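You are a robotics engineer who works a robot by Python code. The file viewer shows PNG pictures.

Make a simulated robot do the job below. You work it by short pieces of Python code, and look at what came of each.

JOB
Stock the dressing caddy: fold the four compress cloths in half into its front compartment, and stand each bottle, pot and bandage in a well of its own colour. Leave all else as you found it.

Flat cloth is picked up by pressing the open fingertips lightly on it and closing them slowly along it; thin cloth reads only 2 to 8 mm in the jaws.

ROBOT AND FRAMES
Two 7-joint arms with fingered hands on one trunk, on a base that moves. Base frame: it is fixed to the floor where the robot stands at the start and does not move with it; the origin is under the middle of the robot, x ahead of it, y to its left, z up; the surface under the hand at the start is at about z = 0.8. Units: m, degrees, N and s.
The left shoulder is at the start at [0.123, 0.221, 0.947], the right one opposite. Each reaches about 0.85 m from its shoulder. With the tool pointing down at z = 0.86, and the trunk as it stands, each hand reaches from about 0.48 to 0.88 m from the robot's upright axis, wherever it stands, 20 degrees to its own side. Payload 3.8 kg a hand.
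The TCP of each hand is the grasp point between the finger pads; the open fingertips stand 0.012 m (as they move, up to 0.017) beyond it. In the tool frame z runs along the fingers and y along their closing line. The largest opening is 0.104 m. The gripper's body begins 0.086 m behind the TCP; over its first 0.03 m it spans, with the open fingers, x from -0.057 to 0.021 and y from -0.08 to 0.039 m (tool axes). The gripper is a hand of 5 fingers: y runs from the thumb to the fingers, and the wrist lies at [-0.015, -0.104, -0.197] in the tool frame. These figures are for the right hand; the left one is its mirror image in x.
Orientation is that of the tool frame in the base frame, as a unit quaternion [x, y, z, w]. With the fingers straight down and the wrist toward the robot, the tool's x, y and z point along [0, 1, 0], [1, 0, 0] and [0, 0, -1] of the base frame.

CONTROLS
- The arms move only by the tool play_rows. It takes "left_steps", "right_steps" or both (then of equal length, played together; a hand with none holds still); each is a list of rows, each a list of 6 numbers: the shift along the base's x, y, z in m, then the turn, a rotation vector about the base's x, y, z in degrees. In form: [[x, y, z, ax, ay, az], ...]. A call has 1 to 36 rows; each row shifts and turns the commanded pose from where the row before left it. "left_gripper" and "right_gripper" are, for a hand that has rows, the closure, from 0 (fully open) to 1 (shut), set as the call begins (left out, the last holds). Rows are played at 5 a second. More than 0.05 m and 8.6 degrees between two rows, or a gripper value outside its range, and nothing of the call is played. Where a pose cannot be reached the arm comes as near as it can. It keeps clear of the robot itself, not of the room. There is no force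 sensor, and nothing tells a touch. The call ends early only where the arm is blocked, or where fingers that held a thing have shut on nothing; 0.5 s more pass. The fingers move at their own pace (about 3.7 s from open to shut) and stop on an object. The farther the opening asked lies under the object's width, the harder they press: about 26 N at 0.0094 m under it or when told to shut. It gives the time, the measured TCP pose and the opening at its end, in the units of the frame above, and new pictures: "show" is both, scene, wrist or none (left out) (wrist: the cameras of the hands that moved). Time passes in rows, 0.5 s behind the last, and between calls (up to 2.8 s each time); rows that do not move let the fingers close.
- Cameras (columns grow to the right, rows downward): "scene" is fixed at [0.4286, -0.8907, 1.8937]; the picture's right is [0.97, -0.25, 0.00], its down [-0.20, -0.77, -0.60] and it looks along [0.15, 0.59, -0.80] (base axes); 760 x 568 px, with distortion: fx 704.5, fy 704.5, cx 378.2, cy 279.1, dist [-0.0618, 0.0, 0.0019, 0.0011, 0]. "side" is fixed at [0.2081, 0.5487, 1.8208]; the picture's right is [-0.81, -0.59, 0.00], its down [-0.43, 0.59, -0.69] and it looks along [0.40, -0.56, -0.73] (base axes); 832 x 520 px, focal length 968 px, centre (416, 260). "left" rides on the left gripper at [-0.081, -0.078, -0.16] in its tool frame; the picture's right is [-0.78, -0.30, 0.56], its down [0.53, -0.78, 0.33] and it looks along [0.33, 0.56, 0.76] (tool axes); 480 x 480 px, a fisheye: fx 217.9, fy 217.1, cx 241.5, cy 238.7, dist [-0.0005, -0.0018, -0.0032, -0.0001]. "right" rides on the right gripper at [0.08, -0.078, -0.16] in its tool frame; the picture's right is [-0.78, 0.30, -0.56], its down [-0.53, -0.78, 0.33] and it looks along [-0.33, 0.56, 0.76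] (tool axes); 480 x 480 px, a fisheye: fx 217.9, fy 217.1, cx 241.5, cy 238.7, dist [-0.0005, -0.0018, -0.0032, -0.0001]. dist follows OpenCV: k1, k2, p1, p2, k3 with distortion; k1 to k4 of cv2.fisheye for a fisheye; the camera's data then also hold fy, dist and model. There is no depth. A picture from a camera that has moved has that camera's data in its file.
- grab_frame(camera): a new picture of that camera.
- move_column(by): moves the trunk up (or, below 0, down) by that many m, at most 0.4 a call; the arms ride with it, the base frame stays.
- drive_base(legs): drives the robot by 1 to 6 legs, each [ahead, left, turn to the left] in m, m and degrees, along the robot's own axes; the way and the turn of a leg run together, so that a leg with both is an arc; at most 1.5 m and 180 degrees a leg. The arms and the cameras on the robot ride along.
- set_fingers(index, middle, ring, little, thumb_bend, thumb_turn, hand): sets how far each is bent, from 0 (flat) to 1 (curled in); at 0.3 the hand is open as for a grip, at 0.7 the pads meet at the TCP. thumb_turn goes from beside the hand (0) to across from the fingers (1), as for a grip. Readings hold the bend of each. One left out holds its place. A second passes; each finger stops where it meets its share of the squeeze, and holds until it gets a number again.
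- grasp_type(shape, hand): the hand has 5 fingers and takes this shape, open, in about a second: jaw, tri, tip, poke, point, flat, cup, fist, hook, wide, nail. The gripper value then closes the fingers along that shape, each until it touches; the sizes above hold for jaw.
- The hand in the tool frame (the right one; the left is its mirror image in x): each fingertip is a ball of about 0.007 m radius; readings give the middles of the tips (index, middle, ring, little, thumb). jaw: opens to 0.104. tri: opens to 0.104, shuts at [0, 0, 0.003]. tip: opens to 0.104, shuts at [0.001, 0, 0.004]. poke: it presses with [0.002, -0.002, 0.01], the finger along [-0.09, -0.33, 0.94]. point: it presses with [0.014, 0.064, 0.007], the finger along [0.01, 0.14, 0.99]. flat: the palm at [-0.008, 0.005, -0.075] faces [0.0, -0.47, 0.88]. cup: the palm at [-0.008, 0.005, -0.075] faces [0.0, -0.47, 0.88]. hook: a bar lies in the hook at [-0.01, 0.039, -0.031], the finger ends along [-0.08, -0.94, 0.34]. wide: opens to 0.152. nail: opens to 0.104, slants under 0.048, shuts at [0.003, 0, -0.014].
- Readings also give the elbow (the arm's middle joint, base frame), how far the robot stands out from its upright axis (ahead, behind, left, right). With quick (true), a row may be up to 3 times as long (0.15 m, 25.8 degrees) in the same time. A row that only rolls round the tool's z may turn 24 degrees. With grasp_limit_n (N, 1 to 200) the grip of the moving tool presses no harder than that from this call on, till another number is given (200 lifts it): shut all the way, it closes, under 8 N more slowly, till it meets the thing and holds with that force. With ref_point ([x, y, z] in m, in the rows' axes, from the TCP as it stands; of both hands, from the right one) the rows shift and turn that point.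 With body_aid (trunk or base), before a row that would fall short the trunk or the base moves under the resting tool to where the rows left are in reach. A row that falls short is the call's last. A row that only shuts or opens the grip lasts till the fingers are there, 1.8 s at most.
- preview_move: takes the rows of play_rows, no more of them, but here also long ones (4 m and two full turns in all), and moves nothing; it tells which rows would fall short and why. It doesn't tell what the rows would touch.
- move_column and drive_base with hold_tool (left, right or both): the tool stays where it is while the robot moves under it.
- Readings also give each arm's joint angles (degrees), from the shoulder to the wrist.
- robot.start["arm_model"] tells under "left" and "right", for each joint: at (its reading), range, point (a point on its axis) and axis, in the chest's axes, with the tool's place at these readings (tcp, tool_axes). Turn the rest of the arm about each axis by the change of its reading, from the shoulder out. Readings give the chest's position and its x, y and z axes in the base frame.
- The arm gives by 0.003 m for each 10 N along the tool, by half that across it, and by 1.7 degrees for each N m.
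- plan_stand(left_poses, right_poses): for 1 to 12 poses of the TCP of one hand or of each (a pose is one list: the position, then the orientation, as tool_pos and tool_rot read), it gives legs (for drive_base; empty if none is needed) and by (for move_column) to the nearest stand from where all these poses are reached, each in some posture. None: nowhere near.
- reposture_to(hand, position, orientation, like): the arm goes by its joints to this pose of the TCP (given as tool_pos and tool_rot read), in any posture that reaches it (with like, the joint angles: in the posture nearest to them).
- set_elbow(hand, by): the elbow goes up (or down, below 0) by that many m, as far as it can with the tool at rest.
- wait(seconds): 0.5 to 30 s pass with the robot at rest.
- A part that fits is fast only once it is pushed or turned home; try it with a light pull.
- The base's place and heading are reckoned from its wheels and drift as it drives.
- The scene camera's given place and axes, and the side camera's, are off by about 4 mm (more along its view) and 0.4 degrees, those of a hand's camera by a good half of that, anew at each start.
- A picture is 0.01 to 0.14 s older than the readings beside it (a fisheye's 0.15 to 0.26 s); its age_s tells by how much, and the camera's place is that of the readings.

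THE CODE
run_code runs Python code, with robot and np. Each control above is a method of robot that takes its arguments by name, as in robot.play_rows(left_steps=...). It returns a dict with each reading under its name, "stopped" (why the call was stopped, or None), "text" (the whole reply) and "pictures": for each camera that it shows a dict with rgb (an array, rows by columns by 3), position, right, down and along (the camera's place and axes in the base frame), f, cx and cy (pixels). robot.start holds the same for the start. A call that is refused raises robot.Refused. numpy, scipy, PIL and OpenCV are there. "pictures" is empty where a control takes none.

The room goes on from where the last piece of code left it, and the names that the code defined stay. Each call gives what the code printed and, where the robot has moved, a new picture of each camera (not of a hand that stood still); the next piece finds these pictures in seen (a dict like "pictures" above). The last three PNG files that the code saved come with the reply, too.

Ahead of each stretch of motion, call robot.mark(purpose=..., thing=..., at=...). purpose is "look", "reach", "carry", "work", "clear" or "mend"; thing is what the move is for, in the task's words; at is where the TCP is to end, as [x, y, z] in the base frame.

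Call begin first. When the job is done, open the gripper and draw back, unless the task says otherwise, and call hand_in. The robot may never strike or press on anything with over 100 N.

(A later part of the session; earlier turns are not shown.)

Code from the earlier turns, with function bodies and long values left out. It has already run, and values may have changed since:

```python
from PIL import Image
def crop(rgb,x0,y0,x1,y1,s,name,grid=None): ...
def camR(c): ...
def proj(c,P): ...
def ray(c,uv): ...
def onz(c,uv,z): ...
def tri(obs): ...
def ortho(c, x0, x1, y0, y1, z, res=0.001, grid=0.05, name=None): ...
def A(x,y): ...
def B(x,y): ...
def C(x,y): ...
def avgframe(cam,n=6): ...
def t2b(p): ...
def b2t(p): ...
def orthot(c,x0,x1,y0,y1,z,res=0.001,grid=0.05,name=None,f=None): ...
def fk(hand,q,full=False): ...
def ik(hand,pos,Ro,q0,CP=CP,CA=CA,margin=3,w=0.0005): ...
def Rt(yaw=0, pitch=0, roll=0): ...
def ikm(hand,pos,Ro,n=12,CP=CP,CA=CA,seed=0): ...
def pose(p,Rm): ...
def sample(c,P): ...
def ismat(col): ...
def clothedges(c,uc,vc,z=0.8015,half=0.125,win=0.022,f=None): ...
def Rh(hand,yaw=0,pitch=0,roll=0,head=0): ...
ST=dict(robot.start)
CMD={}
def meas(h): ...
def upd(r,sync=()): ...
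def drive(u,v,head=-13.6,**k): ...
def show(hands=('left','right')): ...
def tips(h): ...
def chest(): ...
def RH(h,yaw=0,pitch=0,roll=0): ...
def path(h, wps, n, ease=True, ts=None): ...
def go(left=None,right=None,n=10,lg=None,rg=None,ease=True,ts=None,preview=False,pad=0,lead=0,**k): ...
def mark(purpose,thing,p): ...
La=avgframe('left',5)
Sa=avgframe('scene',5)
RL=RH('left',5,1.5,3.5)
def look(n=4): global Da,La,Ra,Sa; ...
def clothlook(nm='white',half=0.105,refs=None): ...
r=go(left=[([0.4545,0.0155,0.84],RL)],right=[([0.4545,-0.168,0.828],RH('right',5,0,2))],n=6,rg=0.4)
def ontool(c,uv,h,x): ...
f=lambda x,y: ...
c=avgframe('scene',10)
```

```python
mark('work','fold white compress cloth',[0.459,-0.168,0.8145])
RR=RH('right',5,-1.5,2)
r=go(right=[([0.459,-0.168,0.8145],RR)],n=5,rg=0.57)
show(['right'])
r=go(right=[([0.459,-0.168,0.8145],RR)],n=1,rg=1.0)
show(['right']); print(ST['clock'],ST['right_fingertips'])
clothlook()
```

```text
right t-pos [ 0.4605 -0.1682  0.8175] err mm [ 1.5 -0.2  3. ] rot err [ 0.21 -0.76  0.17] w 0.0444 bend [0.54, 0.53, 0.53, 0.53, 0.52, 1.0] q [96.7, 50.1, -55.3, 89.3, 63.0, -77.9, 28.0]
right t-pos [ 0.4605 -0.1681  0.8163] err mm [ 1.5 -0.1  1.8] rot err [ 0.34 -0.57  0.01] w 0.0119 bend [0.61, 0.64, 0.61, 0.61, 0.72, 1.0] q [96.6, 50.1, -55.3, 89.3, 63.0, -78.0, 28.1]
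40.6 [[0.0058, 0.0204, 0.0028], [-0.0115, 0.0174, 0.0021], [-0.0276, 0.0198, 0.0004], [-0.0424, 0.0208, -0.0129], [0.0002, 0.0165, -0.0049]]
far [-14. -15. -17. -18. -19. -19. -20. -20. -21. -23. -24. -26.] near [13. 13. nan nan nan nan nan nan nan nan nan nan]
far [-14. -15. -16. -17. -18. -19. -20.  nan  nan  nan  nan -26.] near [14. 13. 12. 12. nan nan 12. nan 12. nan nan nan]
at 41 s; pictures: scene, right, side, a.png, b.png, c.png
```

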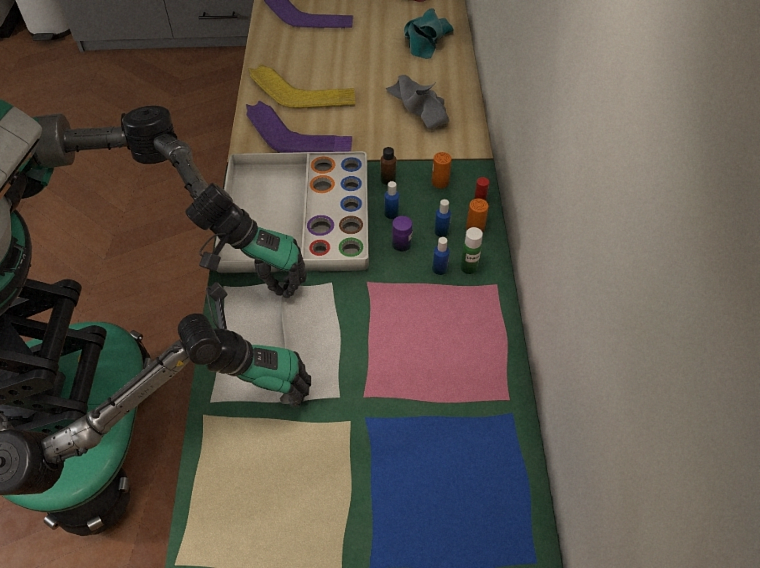

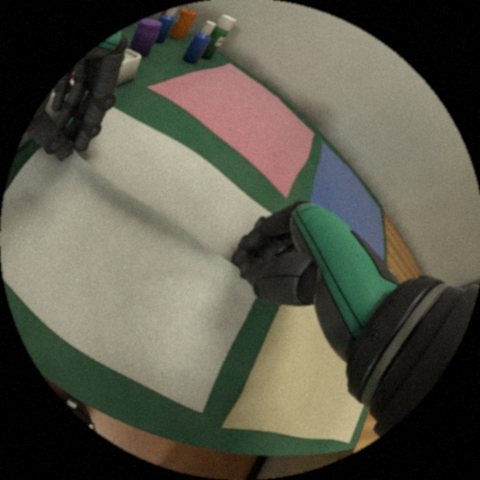

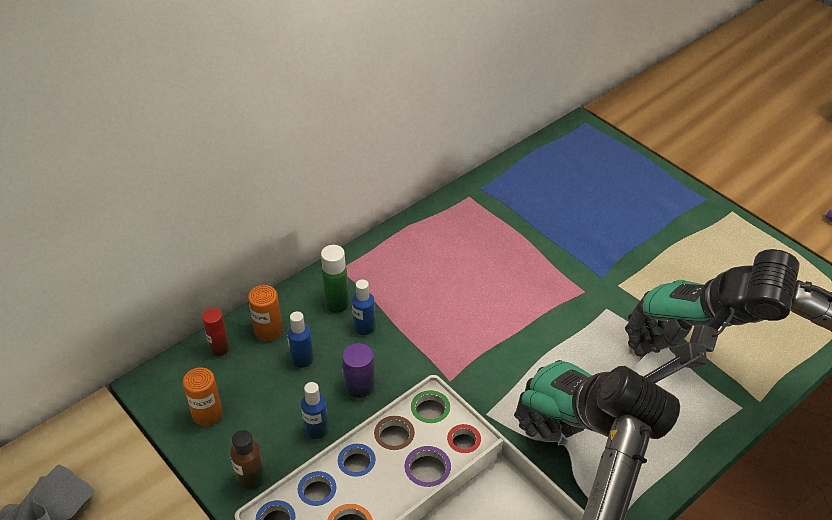

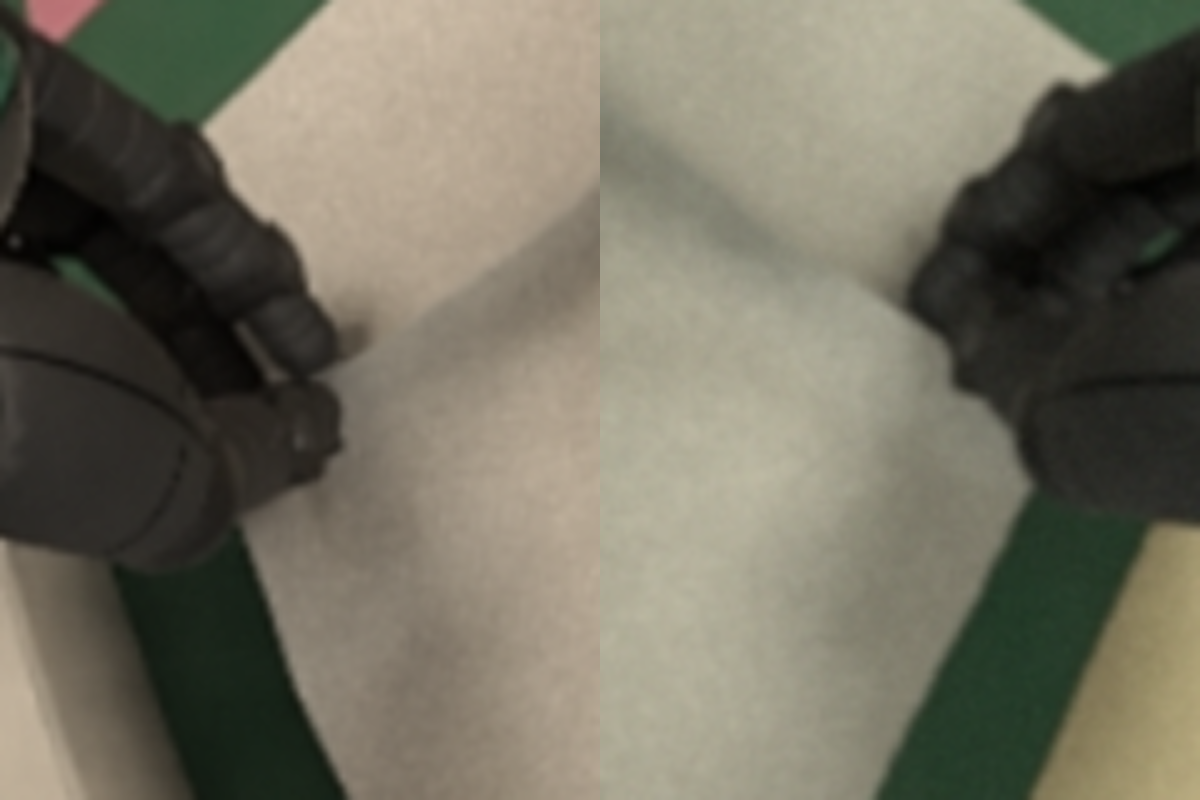

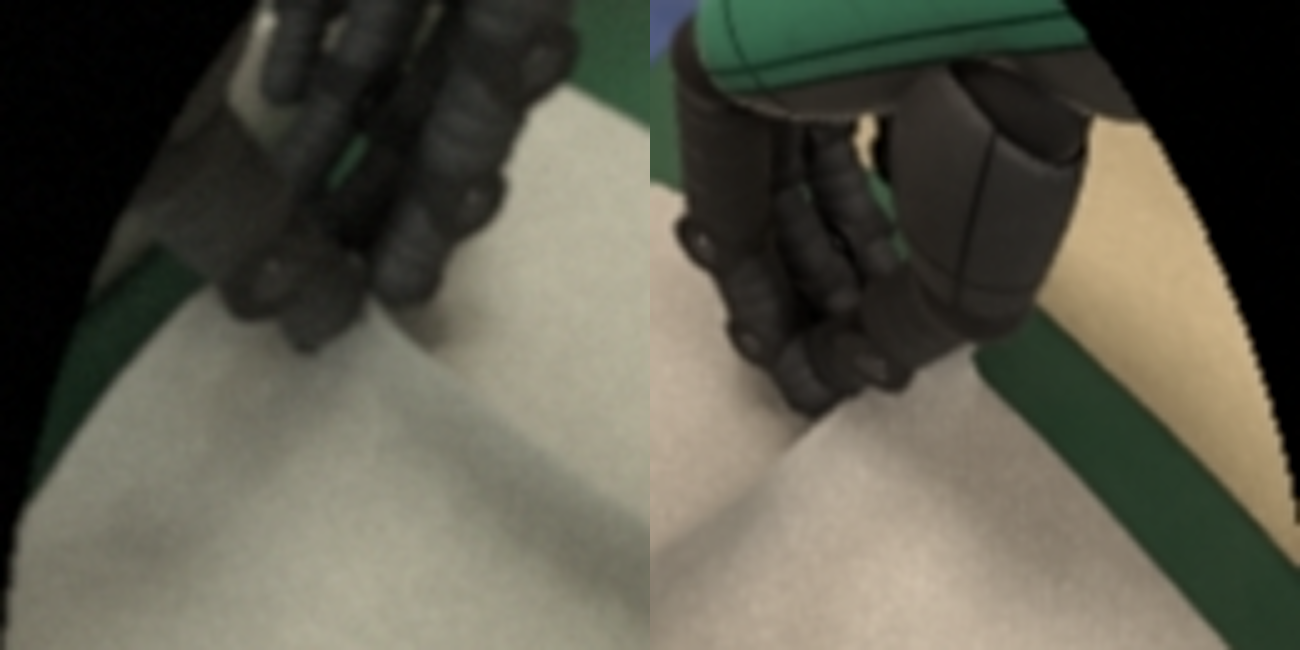

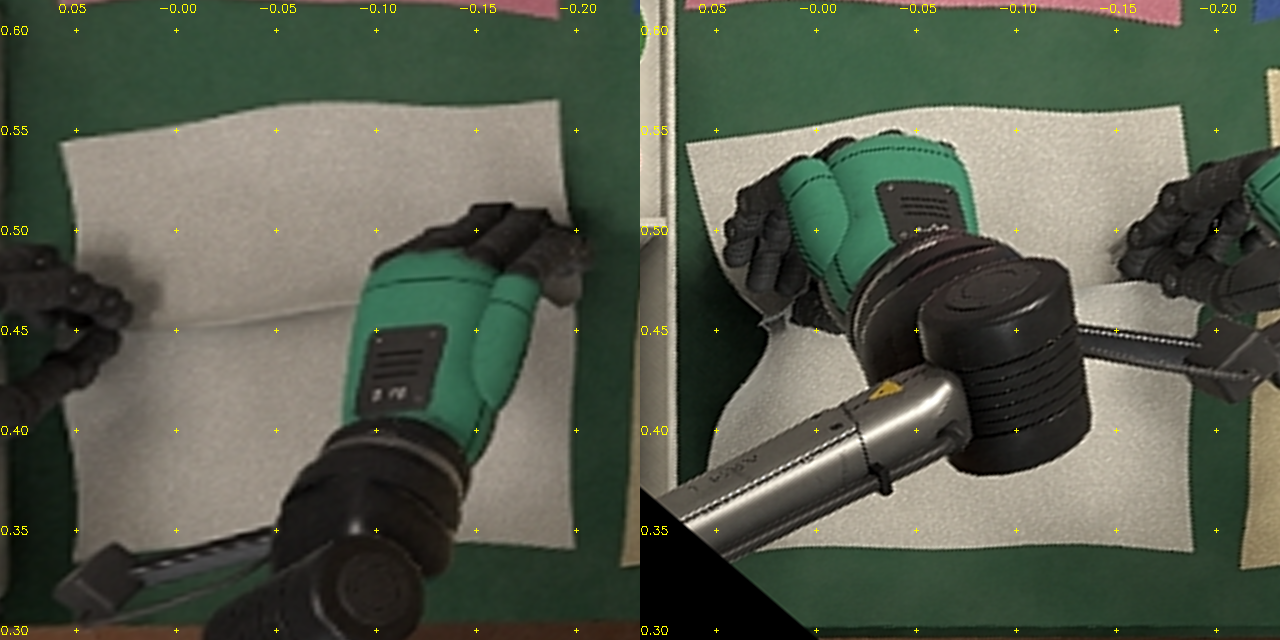

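```python
r=go(right=[([0.445,-0.168,0.842],RH('right',5,1.5,3.5))],n=5)
show(['right']); print(ST['clock'],ST['right_fingertips'])
clothlook()
```

```text
STOPPED: stopped in row 5 (right hand): the held thing left the tool; the commanded pose is now the measured one
clock: 42.3
left_tool_pos: [0.4463, -0.0926, 0.8383]
left_tool_rot: [0.813, 0.581, -0.015, 0.028]
left_gripper_width: 0.0
left_shape: fingers
left_bend: [0.71, 0.71, 0.72, 0.7, 0.69, 1.0]
left_fingertips: [[-0.0061, 0.0061, 0.0028], [0.0109, 0.0038, 0.0009], [0.026, 0.0034, -0.0022], [0.043, 0.0101, -0.0123], [-0.0003, -0.008, 0.0025]]
left_joint angles: [113.5, 9.4, -75.3, 73.5, 54.7, -80.5, 58.2]
left_elbow: [0.251, 0.272, 0.9539]
right_tool_pos: [0.3944, -0.2681, 0.8406]
right_tool_rot: [0.757, 0.652, 0.034, -0.009]
right_gripper_width: 0.0
right_shape: jaw
right_bend: [0.66, 0.69, 0.69, 0.7, 0.7, 1.0]
right_fingertips: [[0.006, 0.0119, 0.0042], [-0.0107, 0.008, 0.0035], [-0.0276, 0.0092, -0.0001], [-0.0418, 0.0084, -0.0123], [0.0004, -0.0035, 0.0029]]
right_joint angles: [96.3, 53.4, -52.8, 94.6, 64.4, -78.2, 30.1]
right_elbow: [-0.0101, -0.3659, 0.907]
right joints allow a turn about the tool's z of: [130.0, -100.0]
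trunk travel left (down, up): [-0.058, 0.399]
robot x, y, heading: [-0.2077, 0.1369, -13.9]
stands out: [0.74, 0.38, 0.35, 0.52]
chest position: [-0.1251, 0.1166, 0.9628]
chest axes: [[0.8903, -0.2166, -0.4006], [0.2365, 0.9716, 0.0001], [0.3893, -0.0948, 0.9162]]
stopped in row 5 (right hand): the held thing left the tool; the commanded pose is now the measured one
right t-pos [ 0.4464 -0.1678  0.8406] err mm [ 1.4  0.2 -1.4] rot err [ 0.15 -0.25  0.02] w 0.0 bend [0.66, 0.69, 0.69, 0.7, 0.7, 1.0] q [96.3, 53.4, -52.8, 94.6, 64.4, -78.2, 30.1]
42.3 [[0.006, 0.0119, 0.0042], [-0.0107, 0.008, 0.0035], [-0.0276, 0.0092, -0.0001], [-0.0418, 0.0084, -0.0123], [0.0004, -0.0035, 0.0029]]
far [-14. -15. -17. -18. -19. -19. -20. -20. -21. -23. -24. -26.] near [13. 13. nan nan nan nan nan 12. 12. 12. 13. 14.]
far [-14. -15. -16. -17. -18. -19. -20.  nan  nan  nan  nan -25.] near [14. 13. 12. 12. nan nan 12. nan 12. nan nan nan]
at 42 s; pictures: scene, right, side, a.png, b.png, c.png
```

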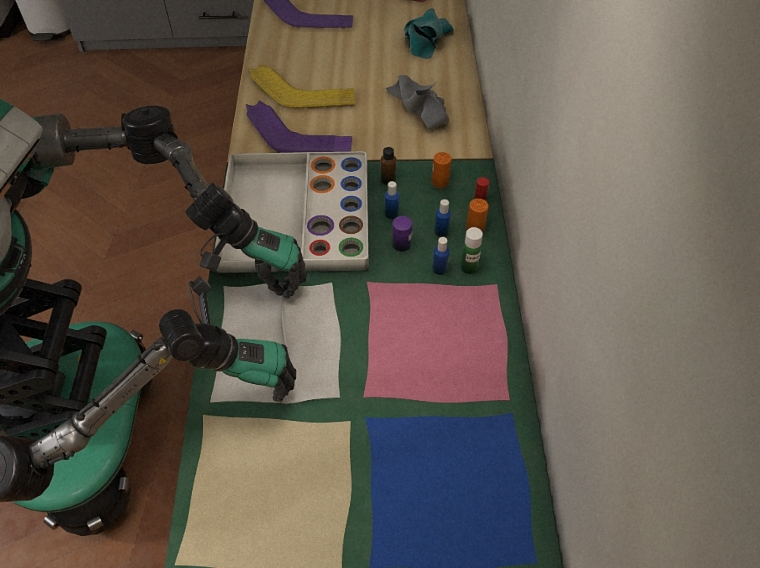

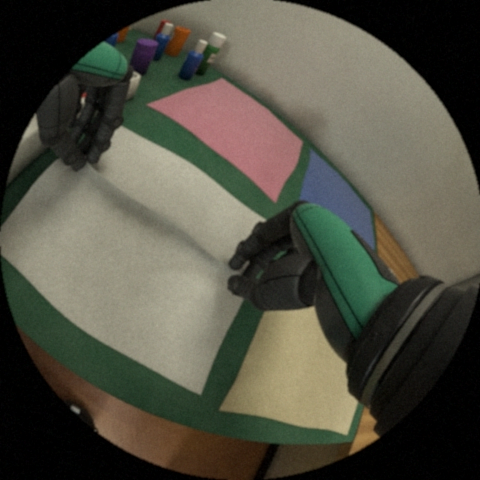

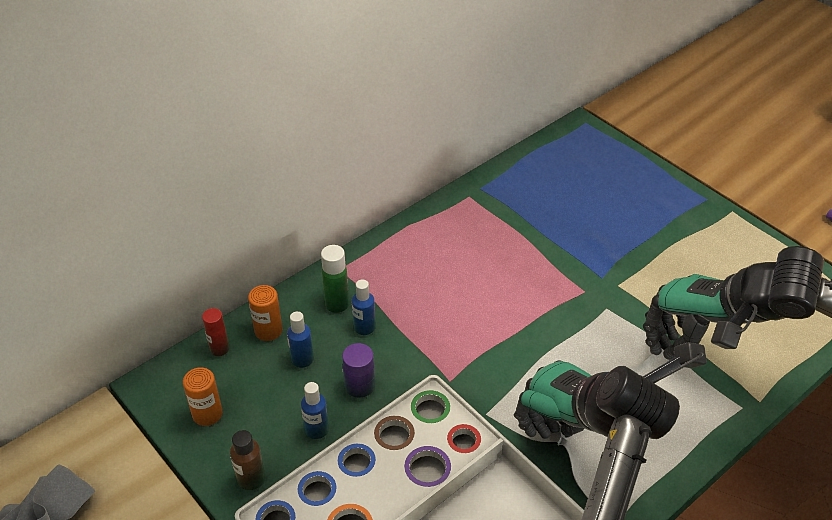

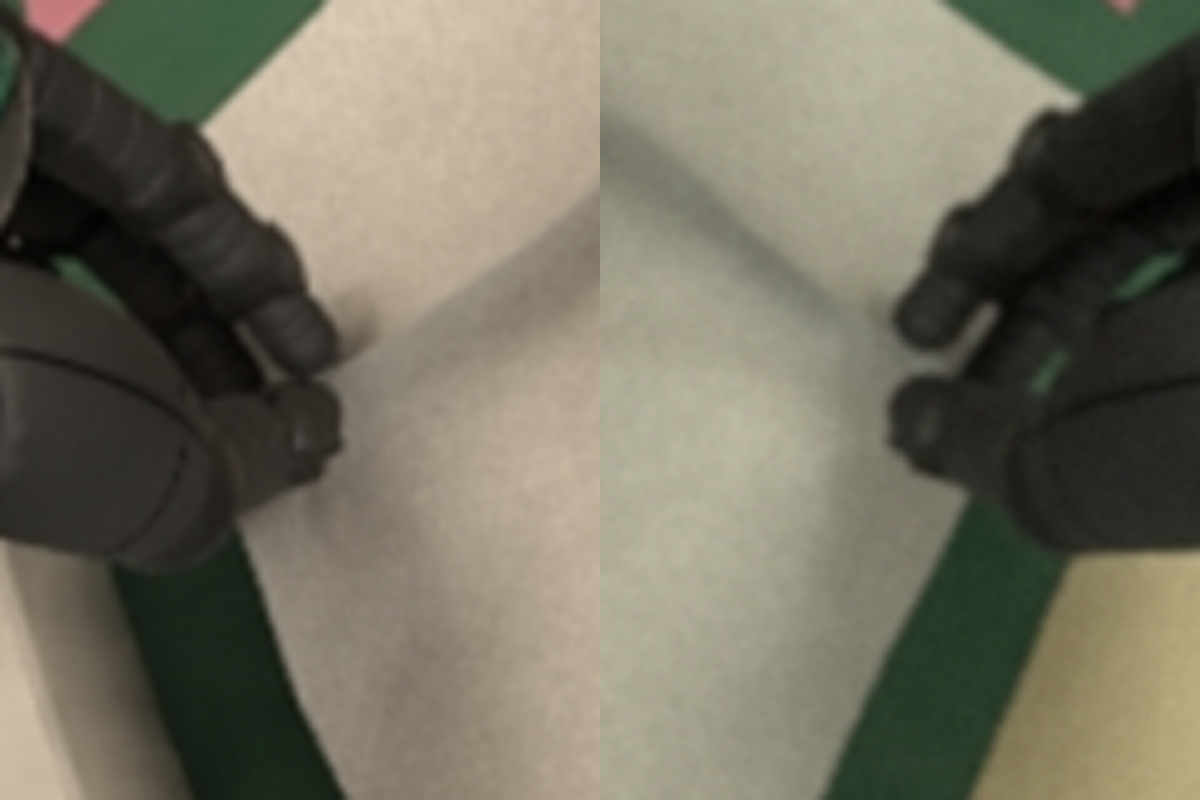

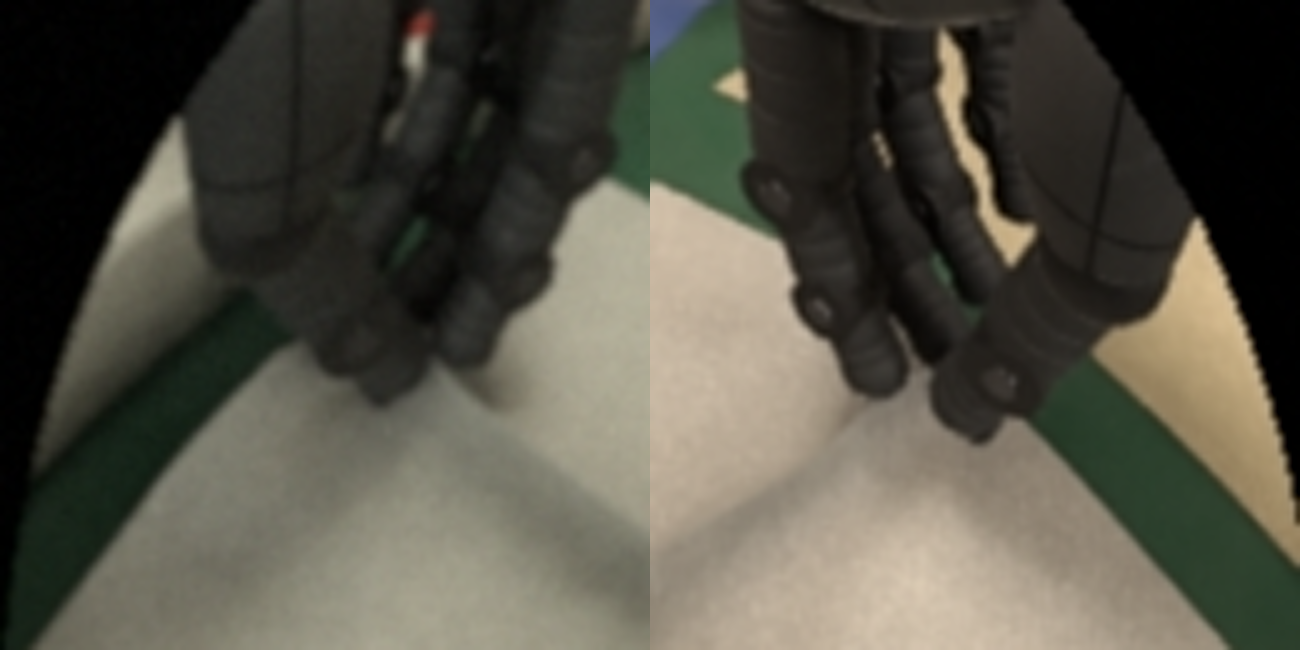

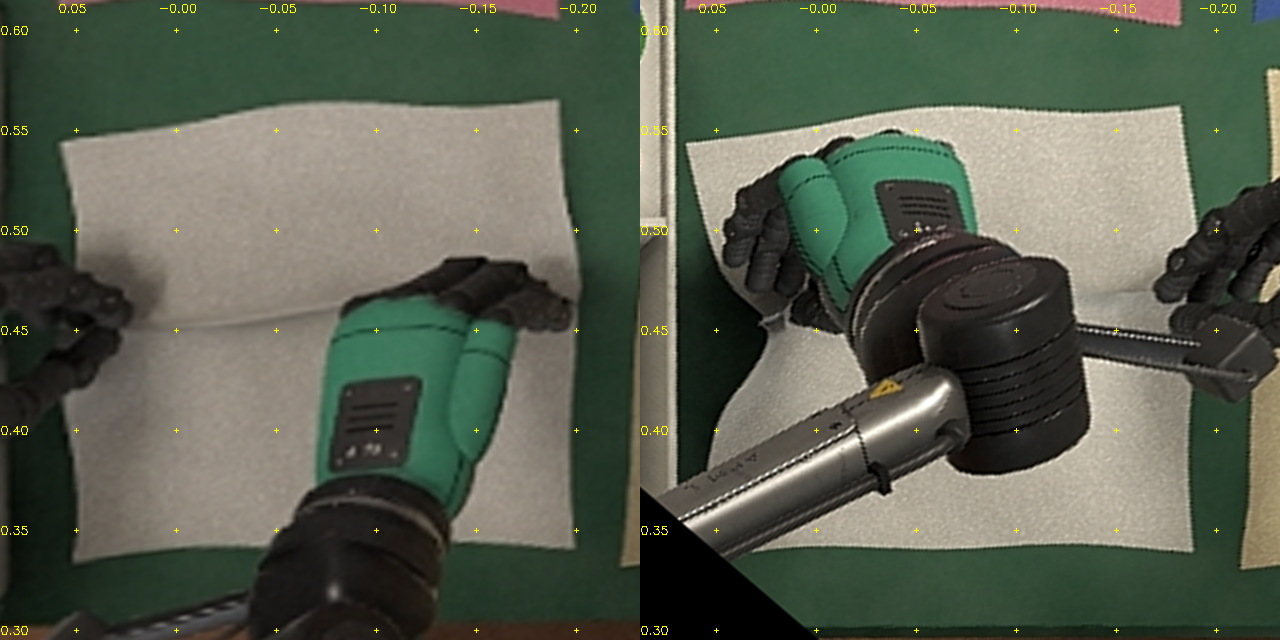

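```python
CMD['right']=meas('right')
mark('mend','white compress cloth',[0.466,-0.168,0.819])
r=go(right=[([0.455,-0.168,0.846],RH('right',5,0,3)),([0.466,-0.168,0.842],RH('right',5,-0.5,2.5))],n=8,rg=0.5)
show(['right']); print(ST['clock'],ST['right_fingertips'])
clothlook()
```

```text
right t-pos [ 0.4659 -0.1678  0.8421] err mm [-0.1  0.2  0.1] rot err [-0.03  0.09  0.01] w 0.0499 bend [0.5, 0.5, 0.5, 0.5, 0.51, 1.0] q [99.2, 48.2, -54.0, 86.7, 63.6, -80.6, 26.7]
44.5 [[0.0059, 0.0316, 0.0042], [-0.0113, 0.0335, 0.0041], [-0.0283, 0.0332, 0.0002], [-0.0418, 0.0355, -0.0118], [0.0008, -0.0335, 0.0033]]
far [-14. -15. -17. -18. -19. -19. -20. -21. -21. -23. -24. -26.] near [13. 13. 12. nan nan nan nan nan nan nan nan nan]
far [ nan -15. -16. -17. -18. -19. -20.  nan  nan  nan  nan -25.] near [14. 13. 12. 12. nan nan 12. nan nan nan nan nan]
at 44 s; pictures: scene, right, side, a.png, b.png, c.png
```

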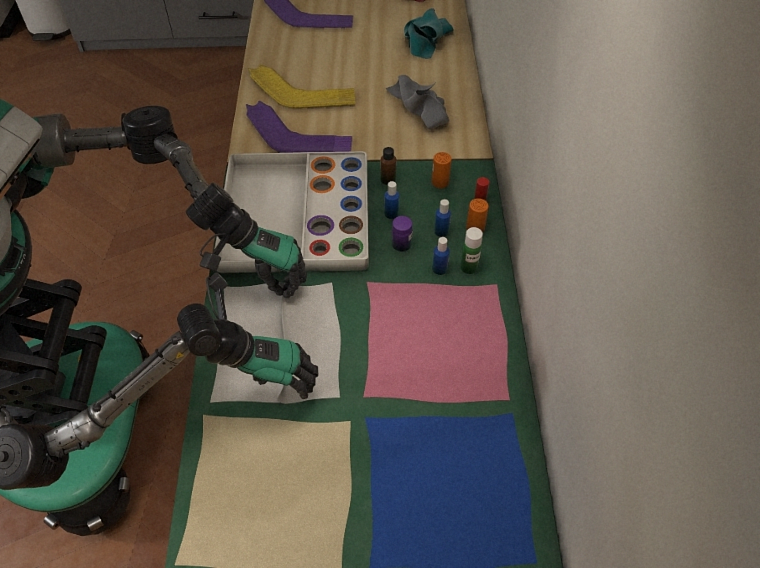

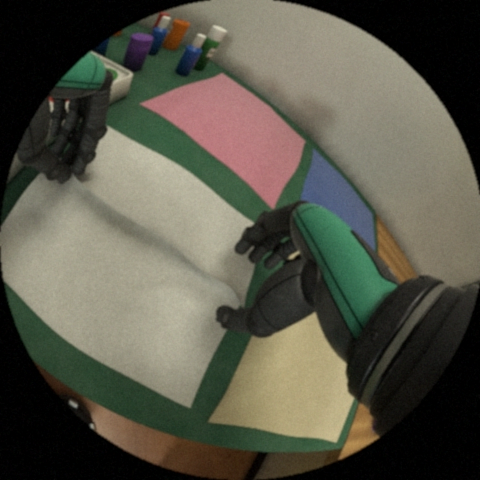

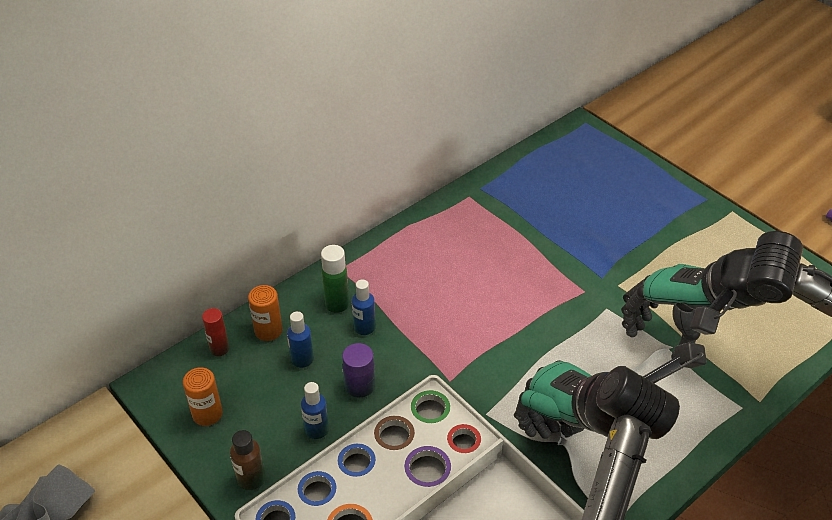

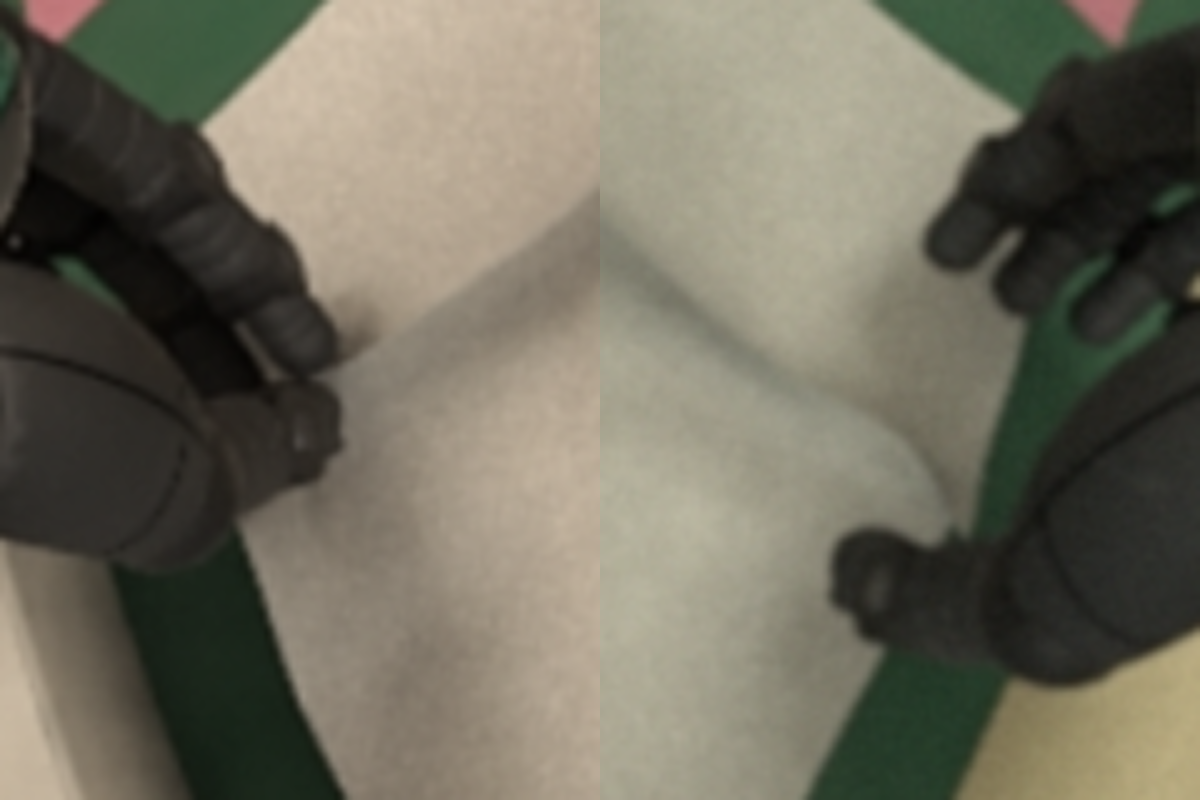

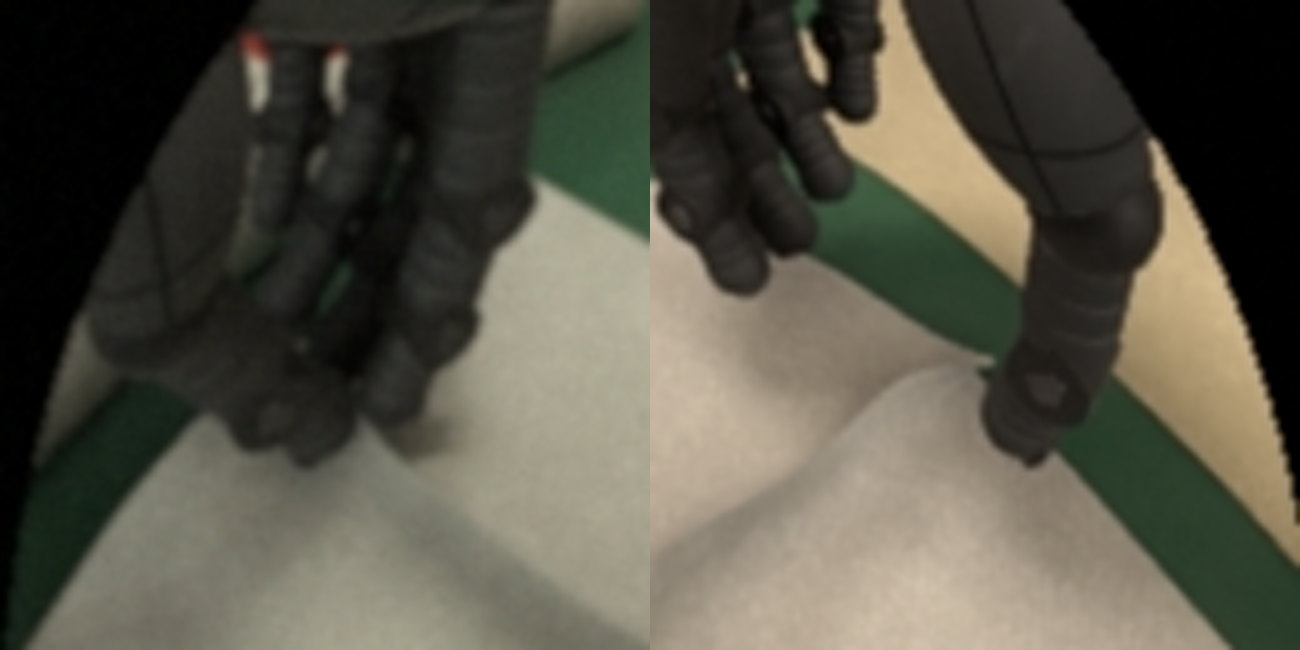

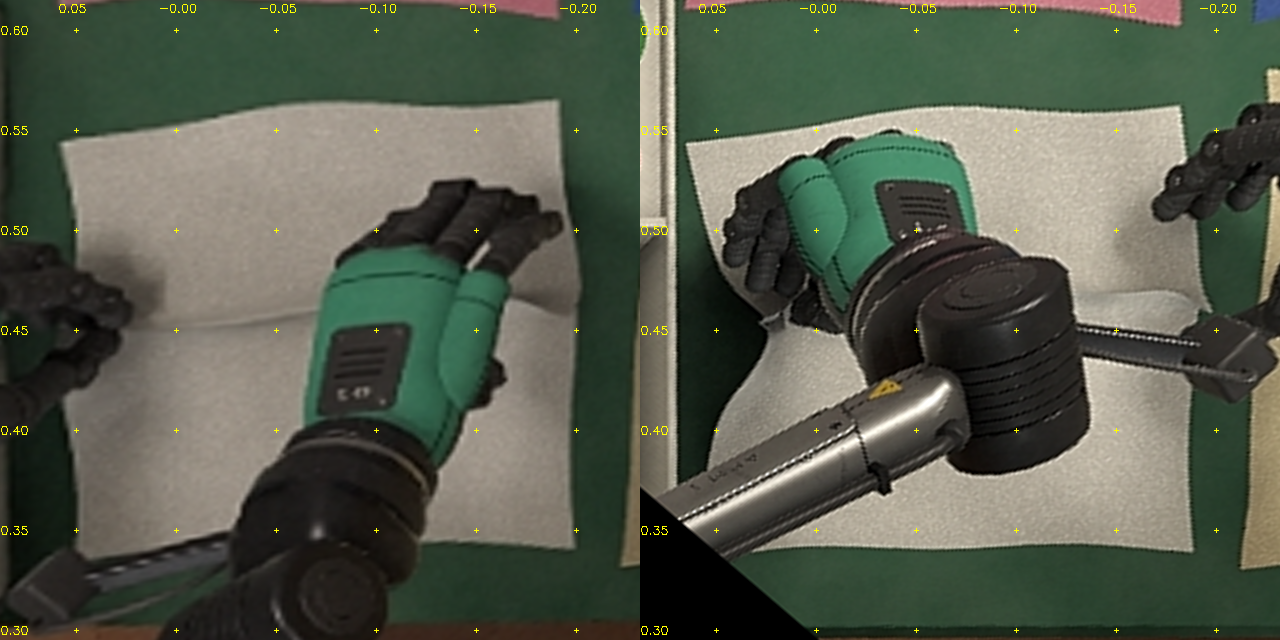

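```python
RR=RH('right',5,0,2.5)
r=go(right=[([0.463,-0.166,0.8163],RR)],n=5)
show(['right'])
def fing(h,b,t=None,little=None):
    r=robot.set_fingers(hand=h,index=b,middle=b,ring=b,little=min(b,0.7) if little is None else little,thumb_bend=b if t is None else t); upd(r)
    p,_=meas(h); print(h,b,ST[h+'_bend'],'w',ST[h+'_gripper_width'],'err',(b2t(p-CMD[h][0])*1000).round(1),[a[1:] for a in np.array(ST[h+'_fingertips'])[[0,1,4]].tolist()]); return r
fing('right',0.58);fing('right',0.65)
clothlook()
```

```text
right t-pos [ 0.4629 -0.1655  0.8182] err mm [-0.1  0.5  1.9] rot err [-0.13 -0.08  0.  ] w 0.0499 bend [0.5, 0.5, 0.5, 0.5, 0.51, 1.0] q [95.8, 49.8, -54.2, 89.6, 62.2, -77.6, 28.2]
right 0.58 [0.57, 0.55, 0.57, 0.57, 0.56, 1.0] w 0.0339 err [0.5 0.3 1.8] [[0.0244, 0.0036], [0.026, 0.0044], [-0.024, 0.0029]]
right 0.65 [0.64, 0.64, 0.65, 0.64, 0.65, 1.0] w 0.0142 err [0.4 0.2 1.4] [[0.0139, 0.0052], [0.0149, 0.0037], [-0.0154, 0.0032]]
far [-28. -27. -27. -26. -26. -26. -26. -26. -25. -25. -25. -25.] near [13. 13. nan nan nan nan nan nan nan nan nan nan]
far [-28. -27. -26. -26. -26. -26. -25.  nan -26.  nan  nan -25.] near [14. 13. 12. 12. nan nan 12. nan nan nan nan nan]
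at 48 s; pictures: scene, right, side, a.png, b.png, c.png
```

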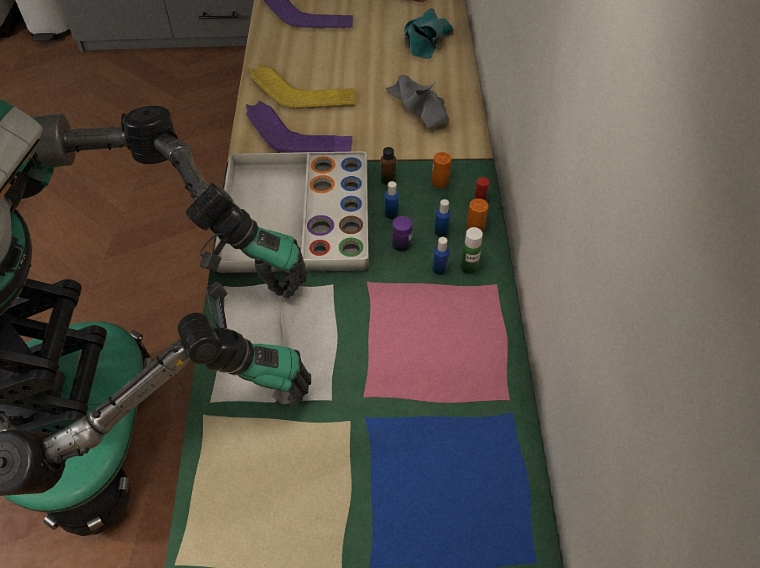

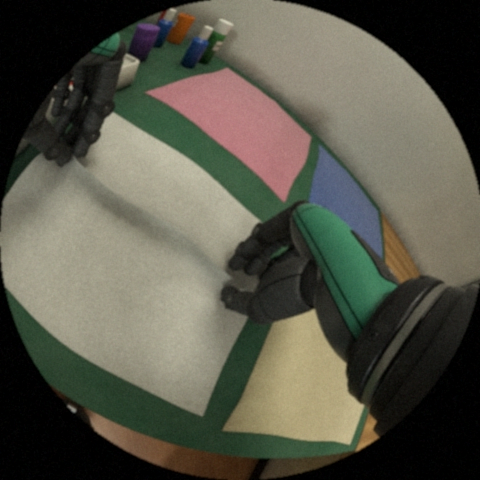

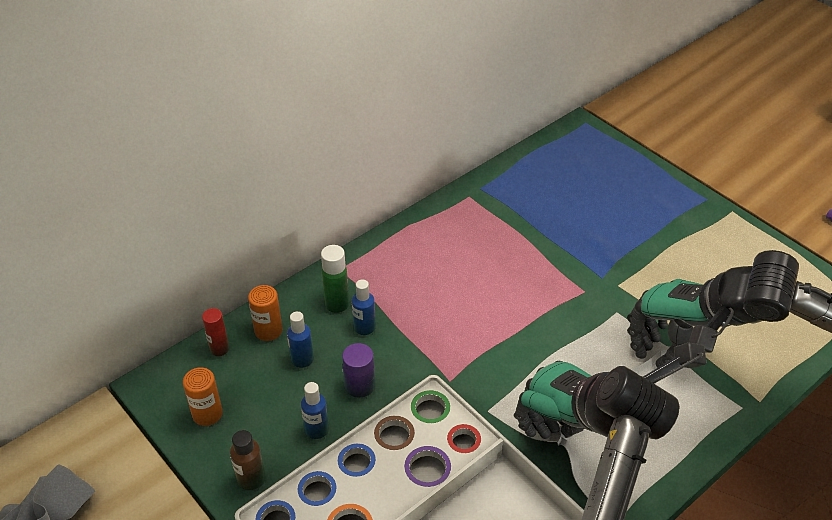

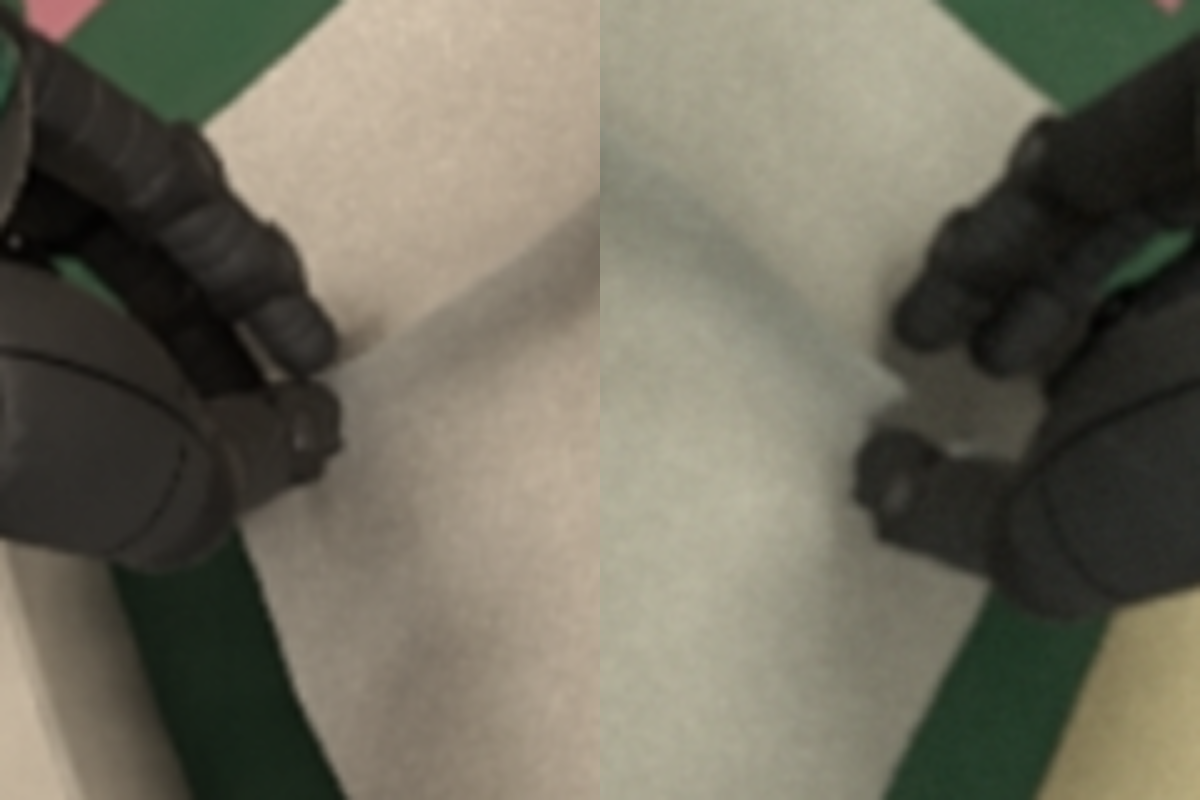

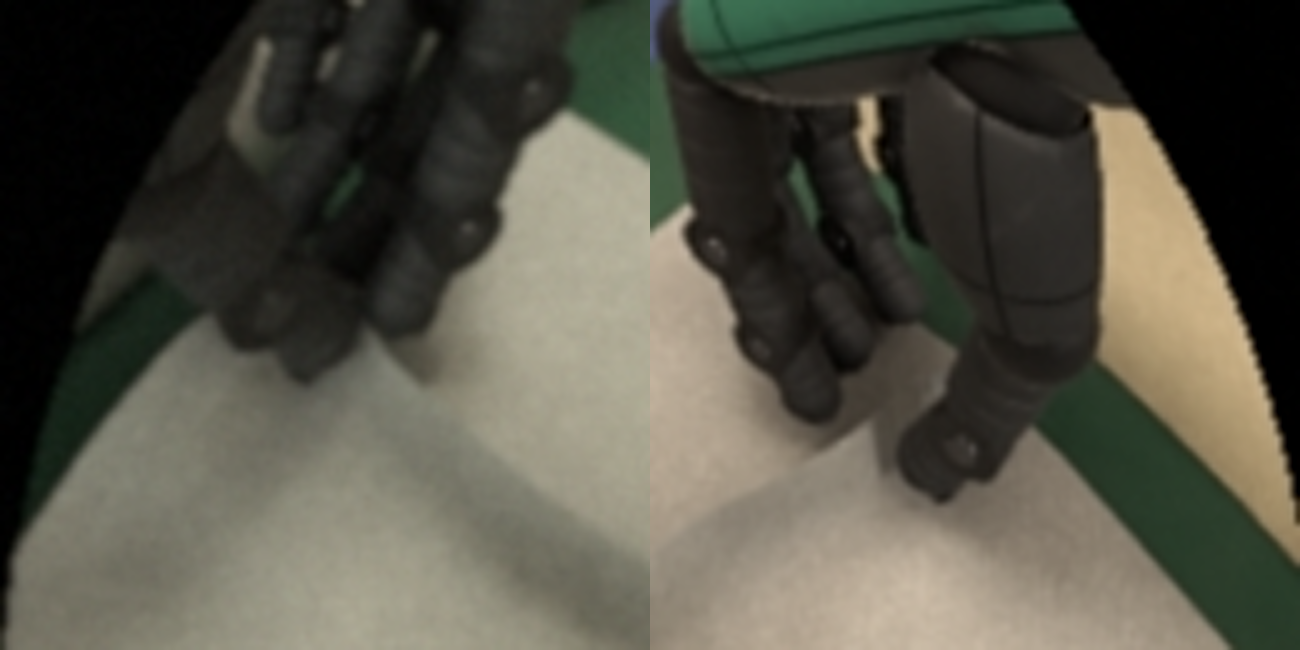

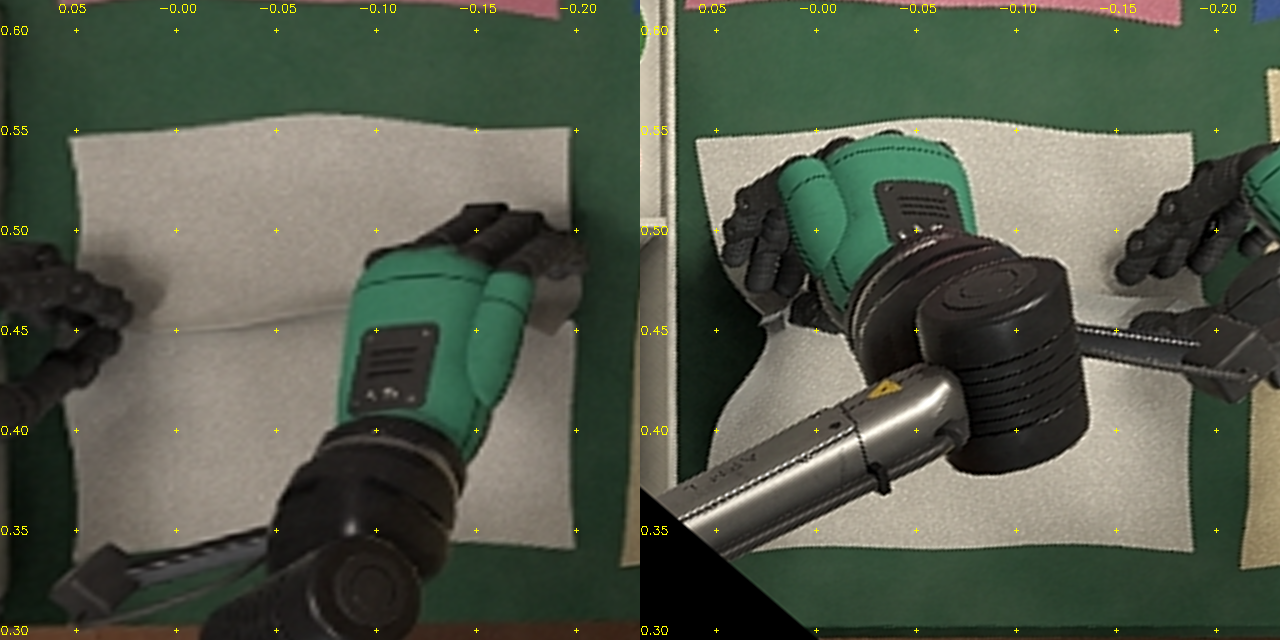

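```python
fing('right',0.73)
clothlook()
Image.open('b.png').save('b0.png')
r=go(right=[([0.458,-0.166,0.841],RH('right',5,1.5,3.5))],n=6)
show(['right']); print(ST['clock'],ST['right_fingertips'])
clothlook()
a=np.vstack([np.array(Image.open('b0.png')),np.array(Image.open('b.png'))]);Image.fromarray(a).save('b.png')
```

```text
right 0.73 [0.71, 0.72, 0.73, 0.69, 0.7, 1.0] w 0.0003 err [-0.5  0.1  0.9] [[0.0054, 0.0021], [0.0027, 0.0001], [-0.0096, 0.0032]]
far [-28. -28. -27. -27. -27. -26. -26. -26. -26. -25. -25. -25.] near [16. 16. nan nan nan nan nan nan nan nan nan nan]
far [-28. -28. -27. -27. -26. -26. -26.  nan  nan  nan  nan -25.] near [17. 16. 15. 14. nan nan 13. nan 13. nan nan nan]
right t-pos [ 0.4575 -0.1665  0.8418] err mm [-0.5 -0.5  0.8] rot err [-0.18  0.27 -0.04] w 0.0003 bend [0.71, 0.73, 0.73, 0.69, 0.7, 1.0] q [97.0, 50.6, -52.4, 91.0, 63.4, -79.2, 28.6]
50.1 [[0.0054, 0.0054, 0.0021], [-0.0103, 0.0017, -0.0014], [-0.0273, 0.0006, -0.0049], [-0.0433, 0.0093, -0.0121], [0.003, -0.0088, 0.0027]]
far [-37. -35. -33. -32. -31. -31. -31. -30. -29. -28. -27. -27.] near [19. 18. nan nan nan nan nan nan 13. 14. 14. 14.]
far [-38. -36. -33. -32. -32. -31. -31.  nan  nan  nan  nan -26.] near [19. 18. 17. 16. nan nan 14. nan nan nan nan nan]
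at 50 s; pictures: scene, right, side, a.png, c.png, b.png
```

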